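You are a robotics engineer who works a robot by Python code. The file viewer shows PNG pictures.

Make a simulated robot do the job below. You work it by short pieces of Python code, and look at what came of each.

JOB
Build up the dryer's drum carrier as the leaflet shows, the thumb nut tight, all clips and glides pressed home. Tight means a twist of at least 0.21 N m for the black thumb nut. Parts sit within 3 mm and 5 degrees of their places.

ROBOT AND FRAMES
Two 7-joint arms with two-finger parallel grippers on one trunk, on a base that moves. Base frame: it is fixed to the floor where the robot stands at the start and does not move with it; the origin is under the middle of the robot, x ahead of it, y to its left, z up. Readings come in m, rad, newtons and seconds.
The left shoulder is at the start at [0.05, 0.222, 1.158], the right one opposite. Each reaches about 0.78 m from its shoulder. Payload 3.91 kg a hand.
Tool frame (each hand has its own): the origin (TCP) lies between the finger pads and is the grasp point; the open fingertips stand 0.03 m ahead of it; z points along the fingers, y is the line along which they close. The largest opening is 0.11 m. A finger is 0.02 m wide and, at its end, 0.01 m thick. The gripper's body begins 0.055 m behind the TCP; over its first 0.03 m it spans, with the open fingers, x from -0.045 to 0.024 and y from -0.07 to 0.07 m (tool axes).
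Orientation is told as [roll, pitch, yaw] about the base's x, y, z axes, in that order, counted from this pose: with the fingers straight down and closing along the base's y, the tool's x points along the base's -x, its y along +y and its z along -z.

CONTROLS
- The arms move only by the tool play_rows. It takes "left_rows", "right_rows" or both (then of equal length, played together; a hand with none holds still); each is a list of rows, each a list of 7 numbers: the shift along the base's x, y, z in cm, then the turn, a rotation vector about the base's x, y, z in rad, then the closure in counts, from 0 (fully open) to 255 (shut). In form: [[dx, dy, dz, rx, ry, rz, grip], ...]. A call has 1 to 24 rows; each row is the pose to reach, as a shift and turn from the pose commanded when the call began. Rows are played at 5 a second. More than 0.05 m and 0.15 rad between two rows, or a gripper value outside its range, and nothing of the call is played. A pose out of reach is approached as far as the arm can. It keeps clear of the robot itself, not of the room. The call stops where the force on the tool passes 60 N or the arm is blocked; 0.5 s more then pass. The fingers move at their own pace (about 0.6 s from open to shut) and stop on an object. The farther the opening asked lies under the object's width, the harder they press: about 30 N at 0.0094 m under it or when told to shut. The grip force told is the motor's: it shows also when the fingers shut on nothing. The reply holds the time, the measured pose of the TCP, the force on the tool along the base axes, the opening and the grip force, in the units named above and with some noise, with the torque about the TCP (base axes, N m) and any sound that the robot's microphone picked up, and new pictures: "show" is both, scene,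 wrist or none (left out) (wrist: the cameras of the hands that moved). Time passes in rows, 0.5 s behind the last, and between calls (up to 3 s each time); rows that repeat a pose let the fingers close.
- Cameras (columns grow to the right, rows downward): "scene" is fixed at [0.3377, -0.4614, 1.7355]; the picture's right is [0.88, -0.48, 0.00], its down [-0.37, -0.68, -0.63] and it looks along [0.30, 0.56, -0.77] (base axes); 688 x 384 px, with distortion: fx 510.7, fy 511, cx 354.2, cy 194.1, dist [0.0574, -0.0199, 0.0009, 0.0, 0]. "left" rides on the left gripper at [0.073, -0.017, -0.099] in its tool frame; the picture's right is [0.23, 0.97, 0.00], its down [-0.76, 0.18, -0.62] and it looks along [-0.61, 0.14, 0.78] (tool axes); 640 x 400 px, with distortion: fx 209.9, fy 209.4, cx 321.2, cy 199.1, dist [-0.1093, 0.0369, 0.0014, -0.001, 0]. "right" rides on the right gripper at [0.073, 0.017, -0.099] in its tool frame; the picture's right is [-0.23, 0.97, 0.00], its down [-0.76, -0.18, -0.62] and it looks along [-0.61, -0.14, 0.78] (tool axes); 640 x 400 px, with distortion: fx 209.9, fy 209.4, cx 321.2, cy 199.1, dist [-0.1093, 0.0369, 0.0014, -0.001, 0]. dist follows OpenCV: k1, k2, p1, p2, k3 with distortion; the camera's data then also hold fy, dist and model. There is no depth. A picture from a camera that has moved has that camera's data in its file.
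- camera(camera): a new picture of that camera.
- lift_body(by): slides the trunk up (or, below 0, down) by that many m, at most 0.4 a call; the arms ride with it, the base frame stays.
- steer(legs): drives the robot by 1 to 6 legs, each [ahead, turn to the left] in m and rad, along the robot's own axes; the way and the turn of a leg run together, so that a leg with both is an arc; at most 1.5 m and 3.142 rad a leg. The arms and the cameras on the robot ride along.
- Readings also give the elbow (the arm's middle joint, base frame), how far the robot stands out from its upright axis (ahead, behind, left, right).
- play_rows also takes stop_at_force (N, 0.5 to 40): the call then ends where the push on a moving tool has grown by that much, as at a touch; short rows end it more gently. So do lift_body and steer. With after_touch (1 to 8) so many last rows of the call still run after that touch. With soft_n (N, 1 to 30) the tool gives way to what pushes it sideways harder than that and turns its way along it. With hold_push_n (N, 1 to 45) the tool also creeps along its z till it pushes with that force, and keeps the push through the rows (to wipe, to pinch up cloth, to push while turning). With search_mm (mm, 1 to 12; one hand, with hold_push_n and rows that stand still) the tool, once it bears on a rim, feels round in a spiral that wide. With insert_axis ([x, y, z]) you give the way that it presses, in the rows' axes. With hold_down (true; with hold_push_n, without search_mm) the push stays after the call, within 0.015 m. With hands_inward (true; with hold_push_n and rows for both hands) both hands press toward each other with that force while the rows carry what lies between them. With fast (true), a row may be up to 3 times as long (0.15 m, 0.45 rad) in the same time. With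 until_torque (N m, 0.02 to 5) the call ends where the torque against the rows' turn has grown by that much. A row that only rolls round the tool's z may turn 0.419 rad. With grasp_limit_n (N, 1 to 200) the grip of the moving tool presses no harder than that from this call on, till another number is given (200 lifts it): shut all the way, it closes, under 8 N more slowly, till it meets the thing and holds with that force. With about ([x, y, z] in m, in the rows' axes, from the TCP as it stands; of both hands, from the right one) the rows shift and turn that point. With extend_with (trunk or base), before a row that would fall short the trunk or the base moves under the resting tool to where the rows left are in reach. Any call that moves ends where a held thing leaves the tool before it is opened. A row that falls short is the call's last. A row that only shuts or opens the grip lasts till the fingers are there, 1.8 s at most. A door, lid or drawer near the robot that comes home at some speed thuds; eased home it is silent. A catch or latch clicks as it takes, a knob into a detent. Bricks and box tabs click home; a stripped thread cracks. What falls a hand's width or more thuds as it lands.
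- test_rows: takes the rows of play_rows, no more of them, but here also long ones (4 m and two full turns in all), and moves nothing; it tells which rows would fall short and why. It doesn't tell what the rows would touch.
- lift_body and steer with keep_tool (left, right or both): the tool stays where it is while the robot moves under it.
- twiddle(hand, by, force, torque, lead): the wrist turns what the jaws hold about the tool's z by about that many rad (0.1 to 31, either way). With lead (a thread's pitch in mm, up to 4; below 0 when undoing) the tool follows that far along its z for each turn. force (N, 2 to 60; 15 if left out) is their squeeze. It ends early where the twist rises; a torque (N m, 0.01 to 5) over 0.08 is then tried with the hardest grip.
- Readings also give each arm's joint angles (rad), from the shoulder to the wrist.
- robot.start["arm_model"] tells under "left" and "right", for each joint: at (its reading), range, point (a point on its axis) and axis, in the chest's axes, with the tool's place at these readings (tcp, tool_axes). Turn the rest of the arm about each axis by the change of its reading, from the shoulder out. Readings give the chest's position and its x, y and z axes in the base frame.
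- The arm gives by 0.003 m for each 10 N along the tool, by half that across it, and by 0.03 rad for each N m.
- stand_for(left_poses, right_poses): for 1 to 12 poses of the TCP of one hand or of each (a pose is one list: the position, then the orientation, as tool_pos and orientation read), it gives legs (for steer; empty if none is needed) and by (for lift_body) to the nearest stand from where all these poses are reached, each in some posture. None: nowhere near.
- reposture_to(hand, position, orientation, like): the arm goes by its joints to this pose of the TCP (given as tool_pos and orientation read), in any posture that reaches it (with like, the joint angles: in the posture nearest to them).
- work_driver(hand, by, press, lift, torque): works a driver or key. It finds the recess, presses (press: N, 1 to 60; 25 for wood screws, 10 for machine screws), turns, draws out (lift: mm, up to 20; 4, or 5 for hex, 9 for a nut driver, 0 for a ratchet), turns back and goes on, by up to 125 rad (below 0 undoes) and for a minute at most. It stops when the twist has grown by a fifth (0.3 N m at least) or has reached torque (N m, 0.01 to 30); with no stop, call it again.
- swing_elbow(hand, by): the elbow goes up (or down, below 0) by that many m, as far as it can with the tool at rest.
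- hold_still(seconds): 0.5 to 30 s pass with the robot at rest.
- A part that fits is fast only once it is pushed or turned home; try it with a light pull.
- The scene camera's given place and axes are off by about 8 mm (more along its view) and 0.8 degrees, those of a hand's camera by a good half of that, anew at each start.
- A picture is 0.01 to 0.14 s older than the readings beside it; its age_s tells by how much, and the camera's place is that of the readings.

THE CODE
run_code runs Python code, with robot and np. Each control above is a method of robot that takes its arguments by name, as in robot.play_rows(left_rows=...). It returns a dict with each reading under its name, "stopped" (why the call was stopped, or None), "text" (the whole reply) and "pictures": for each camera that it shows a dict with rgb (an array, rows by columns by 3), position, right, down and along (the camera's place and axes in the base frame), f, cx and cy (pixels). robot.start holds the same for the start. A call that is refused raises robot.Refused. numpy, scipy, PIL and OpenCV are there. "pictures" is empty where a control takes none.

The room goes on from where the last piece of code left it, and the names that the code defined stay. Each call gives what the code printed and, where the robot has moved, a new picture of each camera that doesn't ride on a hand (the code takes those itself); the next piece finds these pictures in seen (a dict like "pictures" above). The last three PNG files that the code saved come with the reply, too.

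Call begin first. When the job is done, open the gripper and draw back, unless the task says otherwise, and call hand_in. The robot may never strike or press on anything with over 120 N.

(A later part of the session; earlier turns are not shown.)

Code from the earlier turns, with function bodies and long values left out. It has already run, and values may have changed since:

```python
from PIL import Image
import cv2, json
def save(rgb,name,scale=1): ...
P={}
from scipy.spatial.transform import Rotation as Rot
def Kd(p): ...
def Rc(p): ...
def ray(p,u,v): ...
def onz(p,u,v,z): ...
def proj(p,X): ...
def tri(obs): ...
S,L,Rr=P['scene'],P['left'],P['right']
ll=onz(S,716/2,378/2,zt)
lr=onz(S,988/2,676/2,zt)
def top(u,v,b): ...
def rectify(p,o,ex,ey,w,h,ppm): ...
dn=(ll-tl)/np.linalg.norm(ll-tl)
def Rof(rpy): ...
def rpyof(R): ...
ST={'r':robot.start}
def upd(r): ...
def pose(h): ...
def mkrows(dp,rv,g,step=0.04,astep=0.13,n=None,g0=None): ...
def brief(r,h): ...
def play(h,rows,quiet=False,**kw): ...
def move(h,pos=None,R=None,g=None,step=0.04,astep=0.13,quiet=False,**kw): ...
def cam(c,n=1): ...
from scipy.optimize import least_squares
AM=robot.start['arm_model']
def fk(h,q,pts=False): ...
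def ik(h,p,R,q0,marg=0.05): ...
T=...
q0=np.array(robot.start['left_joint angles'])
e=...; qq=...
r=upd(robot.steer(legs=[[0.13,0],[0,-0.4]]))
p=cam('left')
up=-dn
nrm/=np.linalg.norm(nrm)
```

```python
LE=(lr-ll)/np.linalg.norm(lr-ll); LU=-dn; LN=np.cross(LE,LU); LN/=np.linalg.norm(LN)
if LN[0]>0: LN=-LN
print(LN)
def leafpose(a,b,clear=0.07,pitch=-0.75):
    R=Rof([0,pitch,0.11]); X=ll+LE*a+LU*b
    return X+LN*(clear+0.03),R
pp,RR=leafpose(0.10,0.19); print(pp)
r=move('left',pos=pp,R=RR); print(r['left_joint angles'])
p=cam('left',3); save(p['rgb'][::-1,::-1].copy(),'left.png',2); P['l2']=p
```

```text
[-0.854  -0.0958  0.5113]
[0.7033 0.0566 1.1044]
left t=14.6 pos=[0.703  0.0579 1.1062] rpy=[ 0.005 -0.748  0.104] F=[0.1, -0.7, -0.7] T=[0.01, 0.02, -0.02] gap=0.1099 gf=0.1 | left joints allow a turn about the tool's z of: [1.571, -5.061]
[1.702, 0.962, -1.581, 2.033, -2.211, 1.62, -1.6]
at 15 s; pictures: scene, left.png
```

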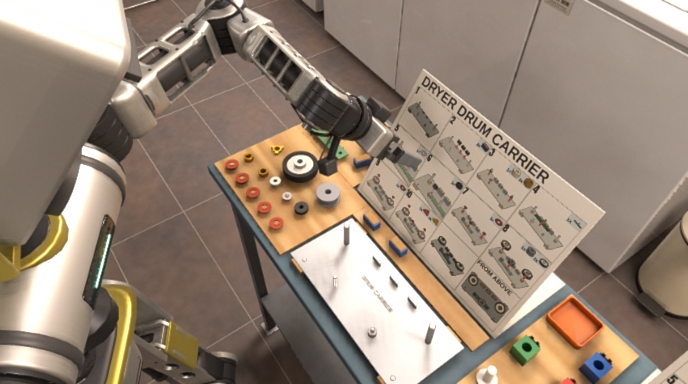

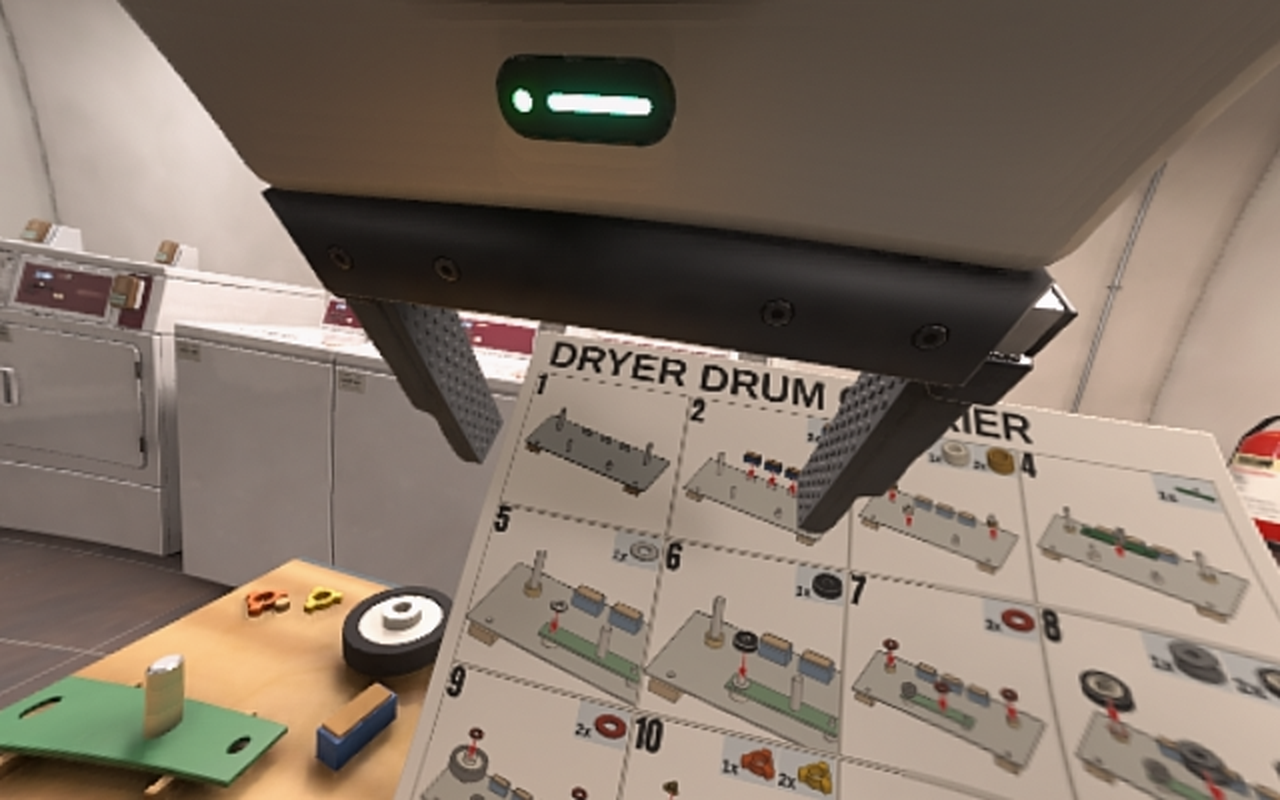

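```python
p=P['l2']
def rot(u,v,s=2): return 639.5-(u+0.5)/s+0.5-0.5+0.0, 399.5-(v+0.5)/s+0.0
for a,b in [((540,332),(847,138)),((1213,433),(1211,424))]:
    X,err=tri([(p,*rot(*a)),(S,b[0]/2,b[1]/2)]);print(X,err,(X-ll)@LN)
X,err=tri([(p,*rot(454,682)),(P['l1'],734/2,335/2),(S,756/2,326/2)]);print(X,err,(X-ll)@LN)
views=[]
for a in [0.14,0.27,0.36]:
    pp,RR=leafpose(a,0.25,clear=0.025,pitch=-1.1)
    if a==0.14: move('left',pos=pp+LN*0.04,R=RR,quiet=True)
    r=move('left',pos=pp,R=RR)
    p=cam('left',3); views.append(p); save(p['rgb'][::-1,::-1].copy(),f'v{a}.png',2)
```

```text
[0.8428 0.1766 1.122 ] [0.0102, 0.0102] -0.021642365056136263
[ 0.8846 -0.2322  1.1243] [0.0027, 0.0027] -0.016999533938087265
[0.7213 0.1355 0.9611] [0.0101, 0.0034, 0.0071] 0.00381760355280484
left t=17.4 pos=[0.7747 0.0241 1.132 ] rpy=[ 0.005 -1.108  0.109] F=[-1.0, -0.2, 1.2] T=[-0.04, 0.07, 0.03] gap=0.1099 gf=0.0 | left joints allow a turn about the tool's z of: [1.92, -4.887]
left t=18.6 pos=[ 0.792  -0.1053  1.129 ] rpy=[-0.01  -1.1    0.122] F=[0.1, 0.5, -1.4] T=[-0.02, 0.03, -0.02] gap=0.1099 gf=0.1 | left joints allow a turn about the tool's z of: [1.745, -4.712]
left t=20.2 pos=[ 0.8003 -0.1927  1.1341] rpy=[ 0.    -1.093  0.103] F=[-0.6, 1.2, 0.2] T=[-0.02, 0.02, -0.01] gap=0.1099 gf=0.0 | left joints allow a turn about the tool's z of: [1.571, -4.712]
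at 20 s; pictures: scene, v0.14.png, v0.27.png, v0.36.png
```

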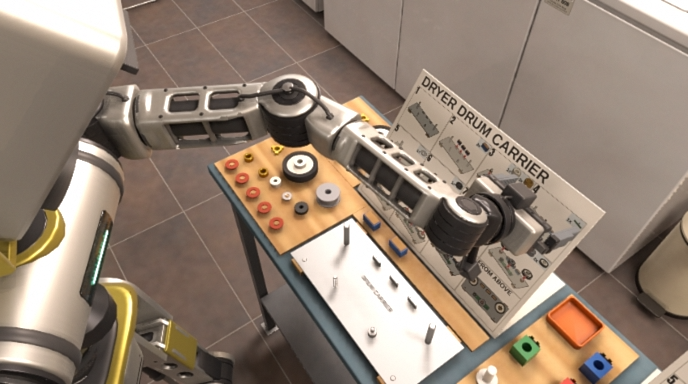

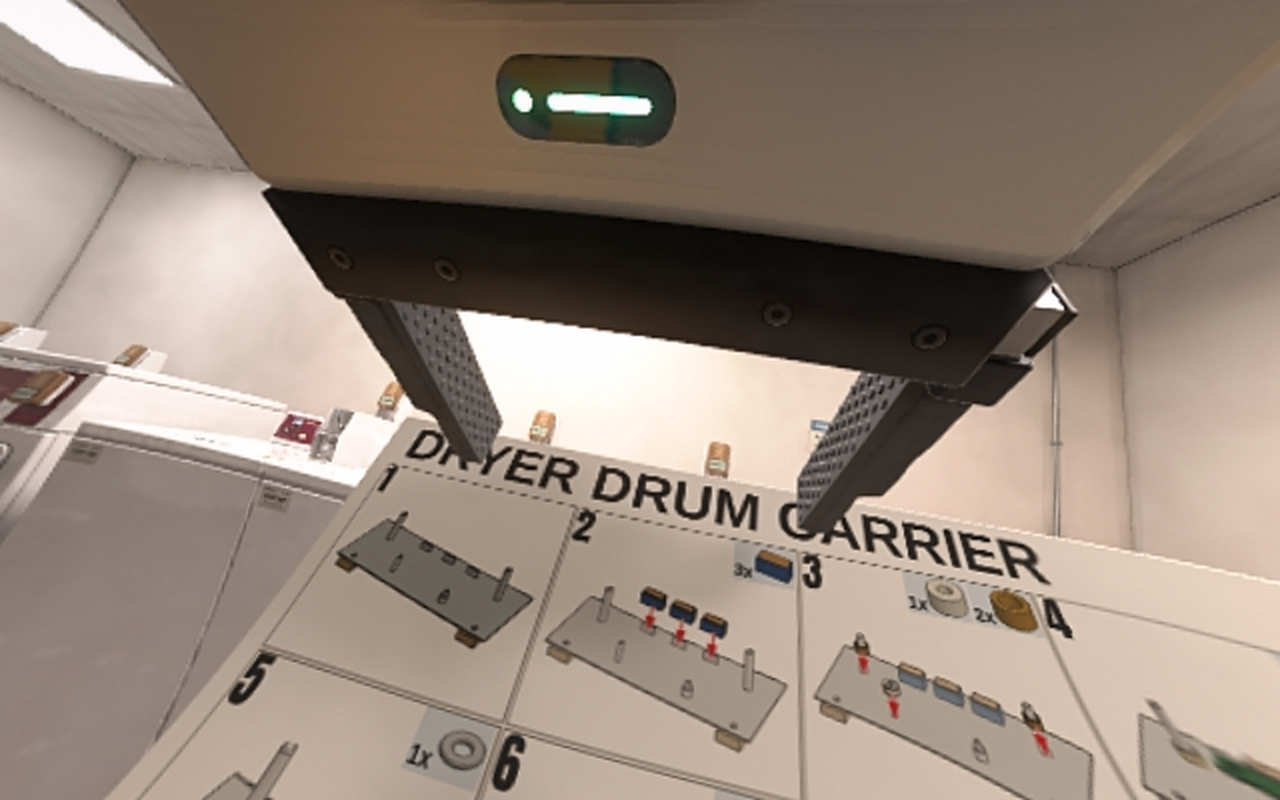

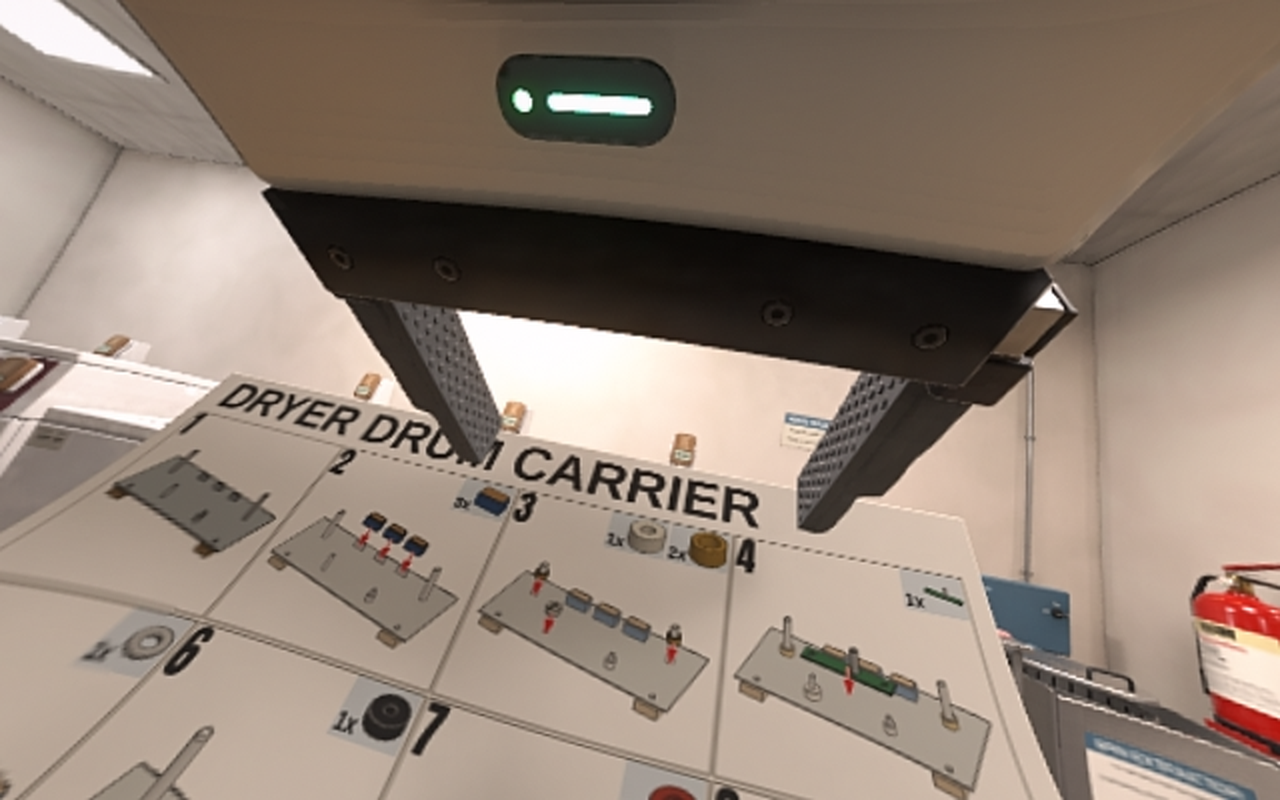

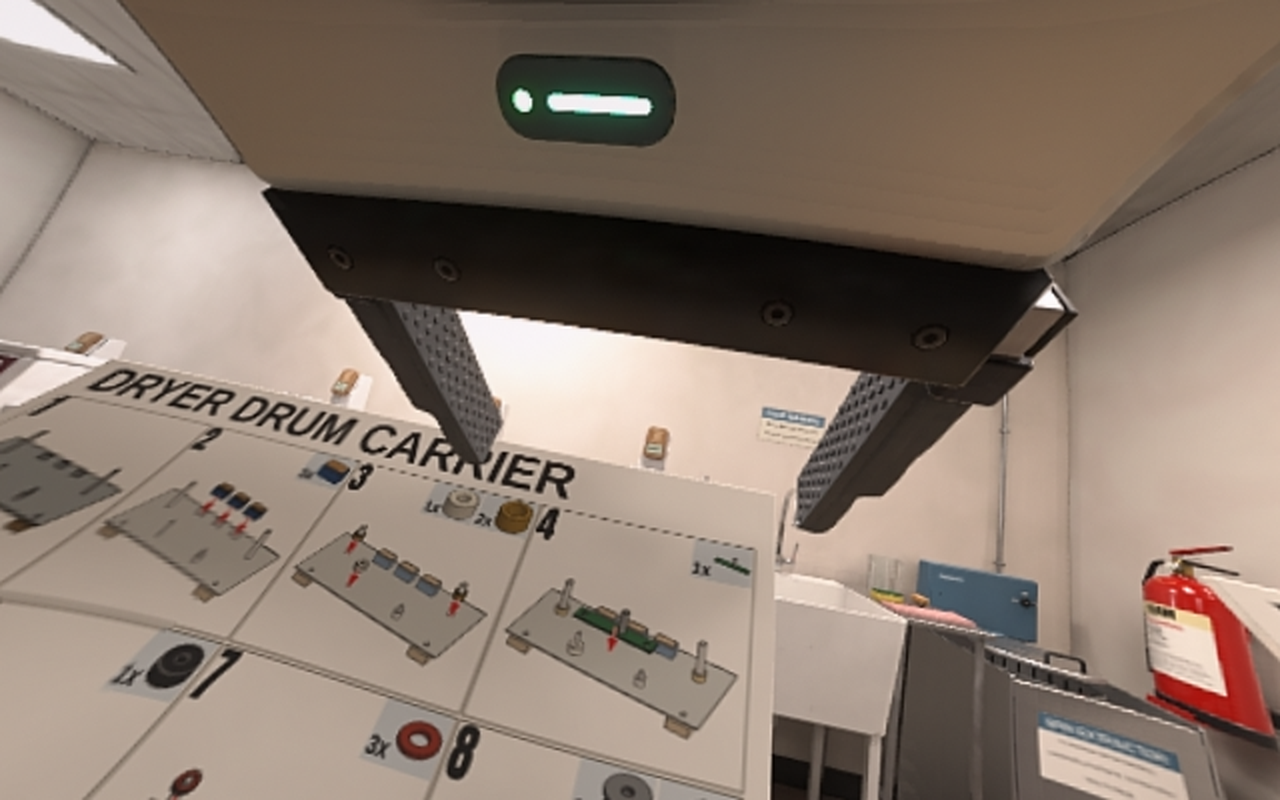

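```python
pp,RR=leafpose(0.33,0.17,clear=0.025,pitch=-0.85)
move('left',pos=pose('left')[0]+LN*0.03,quiet=True)
move('left',pos=pp+LN*0.03,R=RR,quiet=True)
v2={}
for a,b,pt in [(0.33,0.17,-0.85),(0.33,0.10,-0.65),(0.12,0.10,-0.65),(0.12,0.17,-0.85)]:
    pp,RR=leafpose(a,b,clear=0.025,pitch=pt)
    r=move('left',pos=pp,R=RR)
    v2[(a,b)]=cam('left',3)
move('left',pos=pose('left')[0]+LN*0.05,quiet=True)
for i,k in enumerate([(0.33,0.10),(0.12,0.10),(0.12,0.17)]):
    save(v2[k]['rgb'][::-1,::-1][170:,100:560].copy(),f'v{i}.png',3)
```

```text
left t=22.5 pos=[ 0.7572 -0.1692  1.0641] rpy=[ 0.002 -0.846  0.109] F=[0.2, -0.5, -0.6] T=[0.03, 0.0, -0.02] gap=0.1099 gf=0.0 | left joints allow a turn about the tool's z of: [1.571, -4.712]
left t=23.3 pos=[ 0.7204 -0.1707  1.0054] rpy=[-0.002 -0.648  0.111] F=[-0.3, -0.1, 0.5] T=[0.01, 0.02, -0.01] gap=0.1099 gf=0.0 | left joints allow a turn about the tool's z of: [1.571, -4.887]
left t=24.9 pos=[0.7009 0.0356 1.0006] rpy=[-0.001 -0.649  0.109] F=[-0.8, 0.0, -0.4] T=[-0.01, -0.02, -0.01] gap=0.1099 gf=0.0 | left joints allow a turn about the tool's z of: [1.745, -5.061]
left t=25.7 pos=[0.7325 0.0384 1.0645] rpy=[ 0.    -0.854  0.108] F=[-0.4, -0.2, -0.1] T=[0.01, -0.02, -0.03] gap=0.1099 gf=0.0 | left joints allow a turn about the tool's z of: [1.92, -4.887]
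at 27 s; pictures: scene, v0.png, v1.png, v2.png
```

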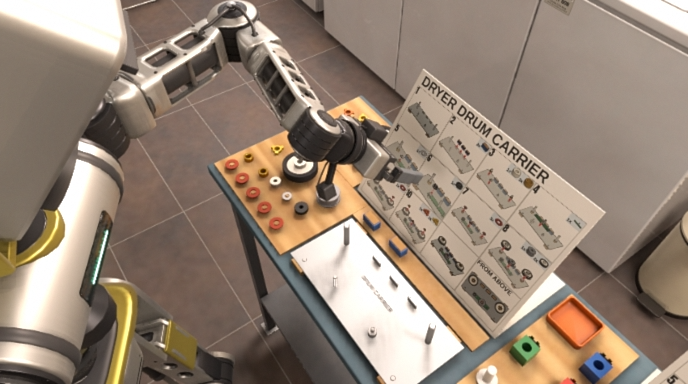

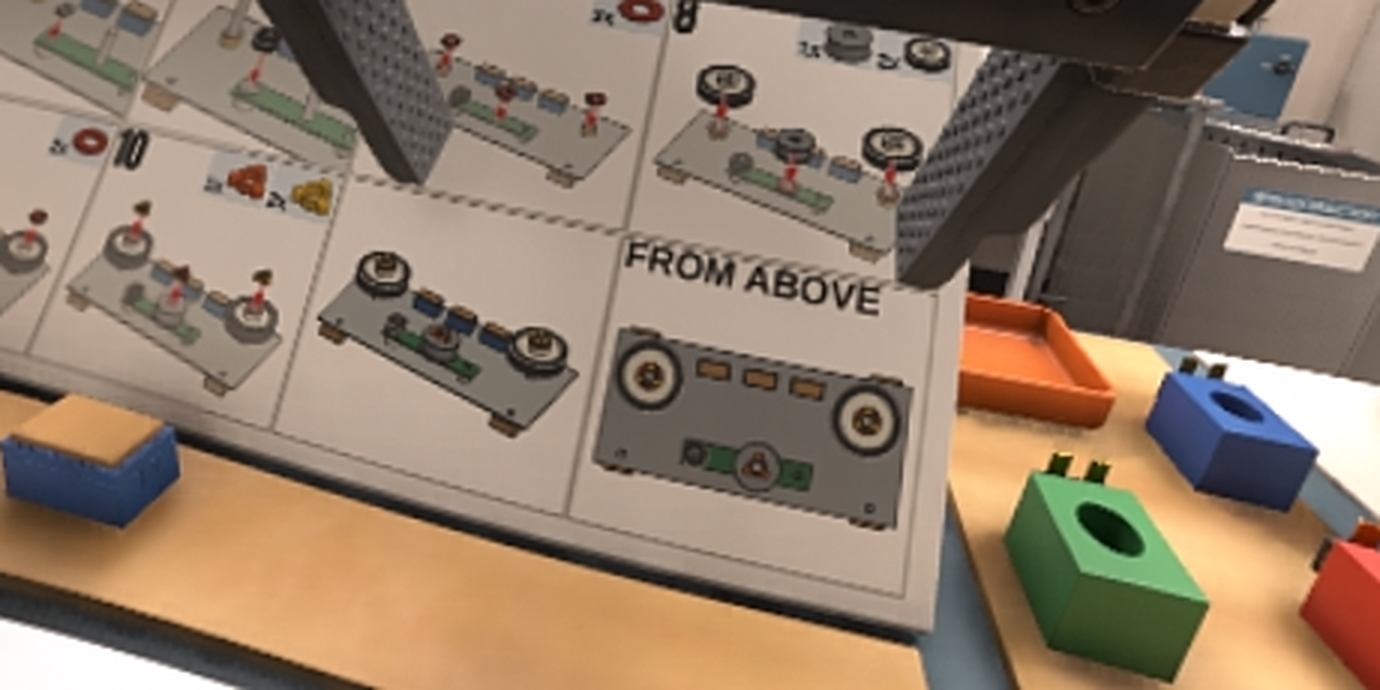

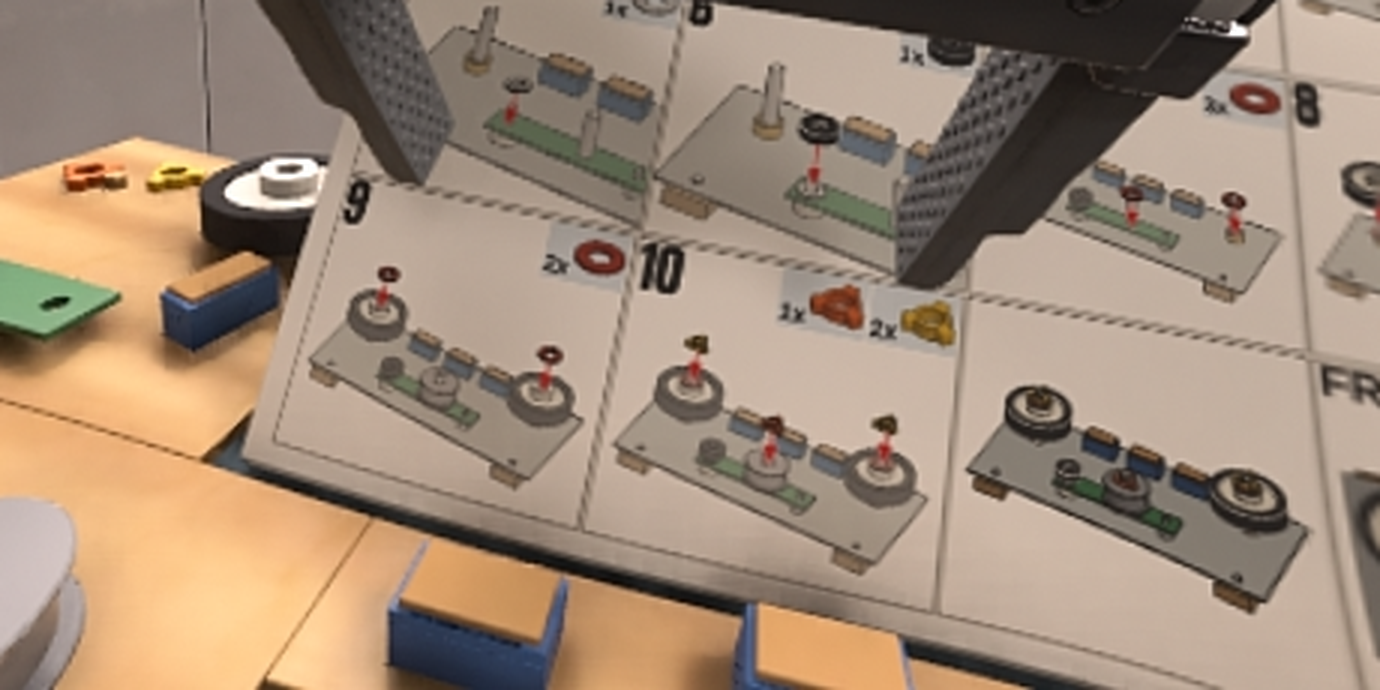

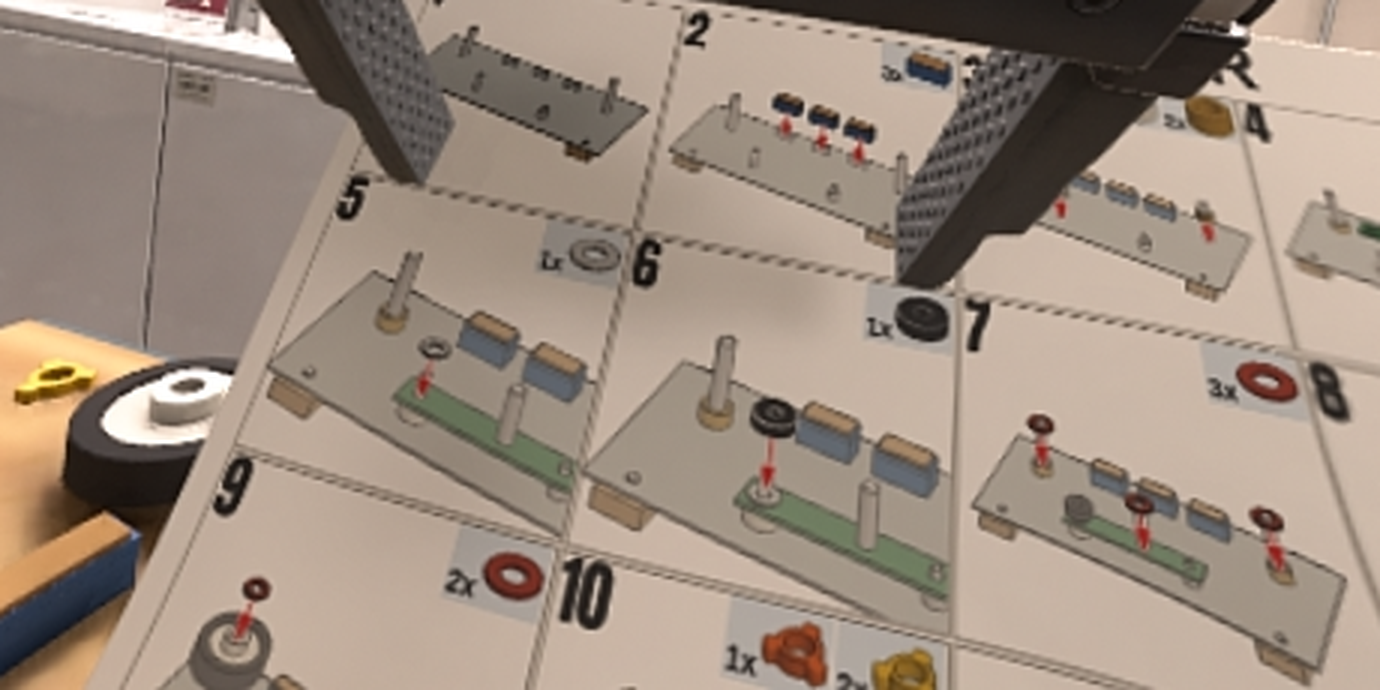

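```python
def crop(p,x0,y0,x1,y1,name,s=6,flip=True):
    im=p['rgb'][::-1,::-1] if flip else p['rgb']
    im=im[y0:y1,x0:x1]
    Image.fromarray(cv2.resize(im,None,fx=s,fy=s,interpolation=cv2.INTER_CUBIC)).save(name)
crop(v2[(0.12,0.17)],180,240,430,385,'a.png',6)
crop(v2[(0.33,0.10)],195,245,415,355,'b.png',6)
crop(v2[(0.33,0.17)],200,230,460,390,'c.png',6)
```

```text
at 27 s; pictures: a.png, b.png, c.png
```

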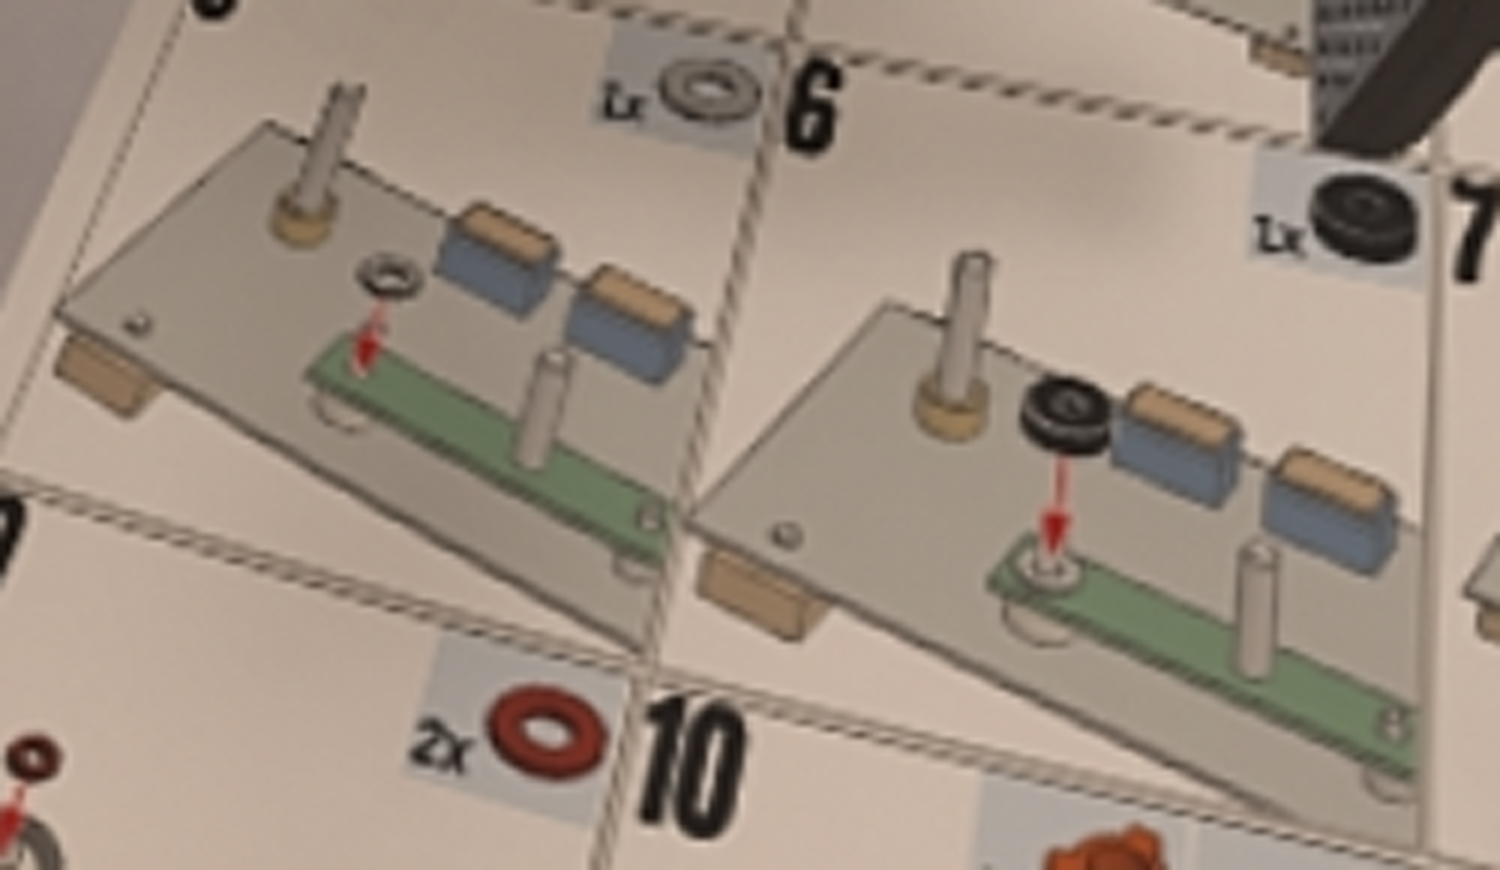

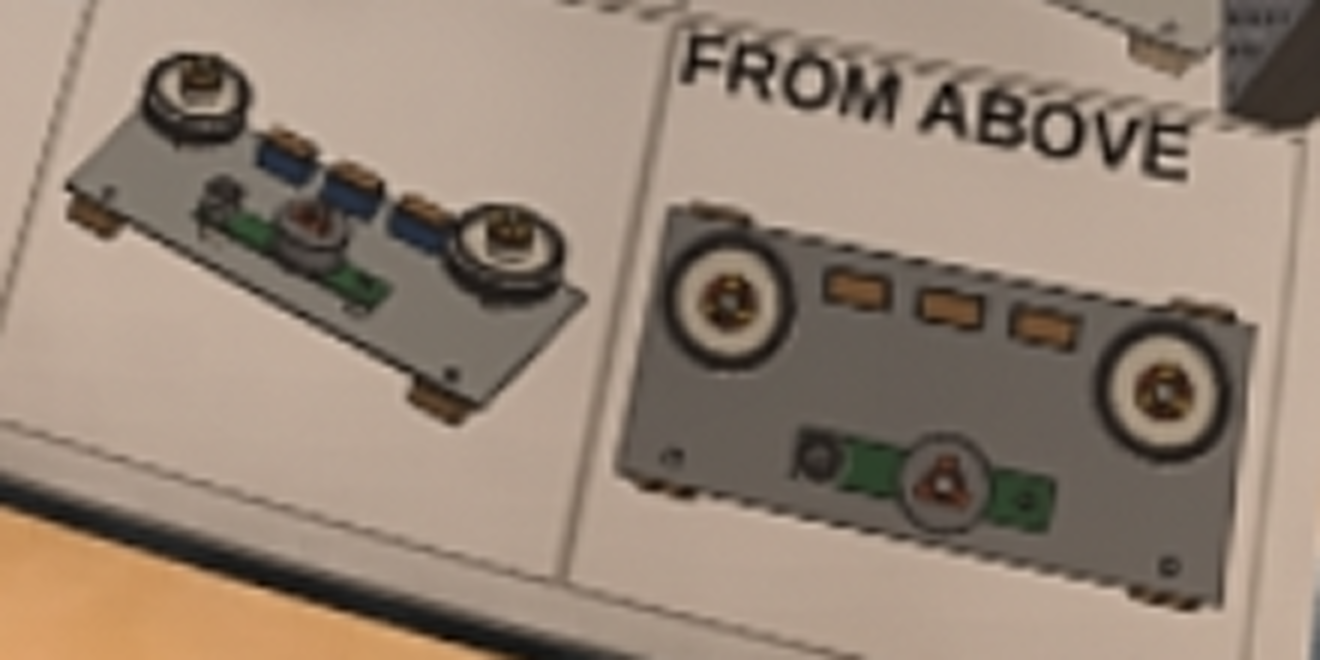

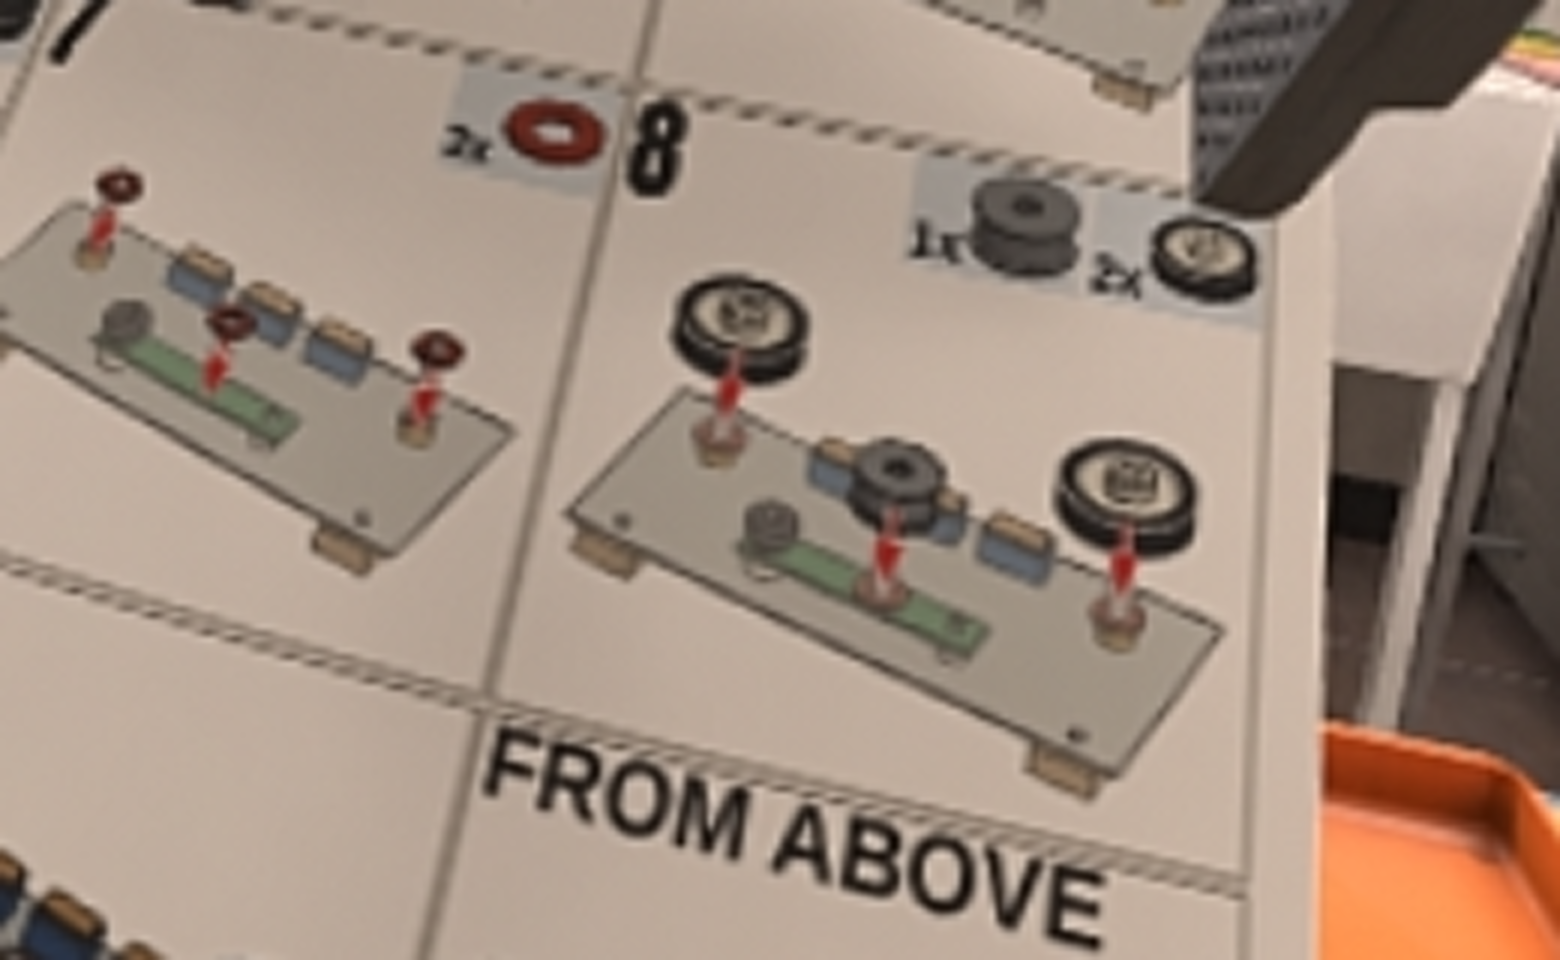

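```python
r=move('left',pos=[0.58,0.2,1.06],R=Rof([0,0,0.11]))
CV=[]
poses=[([0.56,0.24,1.0],[0,0,0.11]),([0.52,0.24,0.97],[0,0,-0.45]),([0.54,0.22,1.0],[0,0,0.9]),([0.53,0.25,0.97],[0,0,1.68]),([0.52,0.25,1.02],[0,0,2.5]),([0.5,0.25,0.99],[0,0,3.25]),([0.52,0.25,0.99],[0.35,0,1.68]),([0.55,0.25,1.0],[0,-0.35,0.5]),([0.54,0.27,0.99],[-0.3,0.1,0.3])]
for pos,rpy in poses:
    r=move('left',pos=pos,R=Rof(rpy)); robot.hold_still(seconds=0.5)
    p=cam('left',4); CV.append(p)
def sheet(ps,name,cols=3,s=1,flip=True):
    ims=[(p['rgb'][::-1,::-1] if flip else p['rgb']) if isinstance(p,dict) else p for p in ps]
    while len(ims)%cols: ims.append(np.zeros_like(ims[0]))
    save(np.vstack([np.hstack(ims[i:i+cols]) for i in range(0,len(ims),cols)]),name,s)
sheet(CV,'a.png')
crop(CV[0],100,160,560,400,'b.png',3)
```

```text
left t=28.4 pos=[0.5799 0.2002 1.0607] rpy=[-0.003  0.     0.107] F=[0.4, 0.3, -0.1] T=[0.01, -0.02, -0.02] gap=0.1099 gf=0.0 | left joints allow a turn about the tool's z of: [0.873, -4.887]
left t=29.3 pos=[0.5592 0.2389 0.9992] rpy=[0.002 0.003 0.105] F=[0.2, -0.4, -0.3] T=[0.01, 0.03, -0.02] gap=0.1099 gf=0.0 | left joints allow a turn about the tool's z of: [0.873, -5.061]
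left t=31.1 pos=[0.5215 0.2415 0.9693] rpy=[ 0.003  0.    -0.447] F=[0.0, -0.1, -0.4] T=[0.01, 0.03, 0.03] gap=0.1099 gf=0.0 | left joints allow a turn about the tool's z of: [0.349, -5.585]
left t=34.3 pos=[0.5402 0.2209 1.001 ] rpy=[0.006 0.001 0.905] F=[1.0, -0.1, 0.5] T=[-0.03, -0.02, -0.03] gap=0.1099 gf=0.1 | left joints allow a turn about the tool's z of: [1.745, -4.189]
left t=36.3 pos=[0.5286 0.2496 0.9695] rpy=[-0.001  0.     1.681] F=[-0.5, 0.2, -0.2] T=[-0.01, 0.01, 0.01] gap=0.1099 gf=0.0 | left joints allow a turn about the tool's z of: [2.443, -3.491]
left t=38.7 pos=[0.5213 0.2496 1.02  ] rpy=[-0.003 -0.001  2.501] F=[-0.3, 0.0, -0.2] T=[-0.01, -0.03, 0.01] gap=0.1099 gf=0.0 | left joints allow a turn about the tool's z of: [3.316, -2.618]
left t=40.8 pos=[0.4998 0.2502 0.991 ] rpy=[ 0.001  0.003 -3.034] F=[-0.5, -0.5, 0.3] T=[0.02, -0.06, -0.01] gap=0.1099 gf=0.1 | left joints allow a turn about the tool's z of: [4.014, -1.92]
left t=44.2 pos=[0.52   0.2494 0.9903] rpy=[0.348 0.001 1.675] F=[0.8, 0.0, 0.4] T=[-0.01, 0.01, -0.01] gap=0.1099 gf=0.0 | left joints allow a turn about the tool's z of: [2.269, -3.491]
left t=47.4 pos=[0.5489 0.2495 0.9986] rpy=[ 0.002 -0.348  0.502] F=[0.0, 0.7, -0.2] T=[0.02, 0.01, 0.01] gap=0.1099 gf=0.1 | left joints allow a turn about the tool's z of: [1.571, -4.363]
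left t=49.3 pos=[0.5408 0.2701 0.9902] rpy=[-0.305  0.096  0.301] F=[0.1, 1.1, 0.6] T=[0.02, 0.01, -0.01] gap=0.1099 gf=0.1 | left joints allow a turn about the tool's z of: [0.698, -6.283]
at 50 s; pictures: scene, a.png, b.png
```

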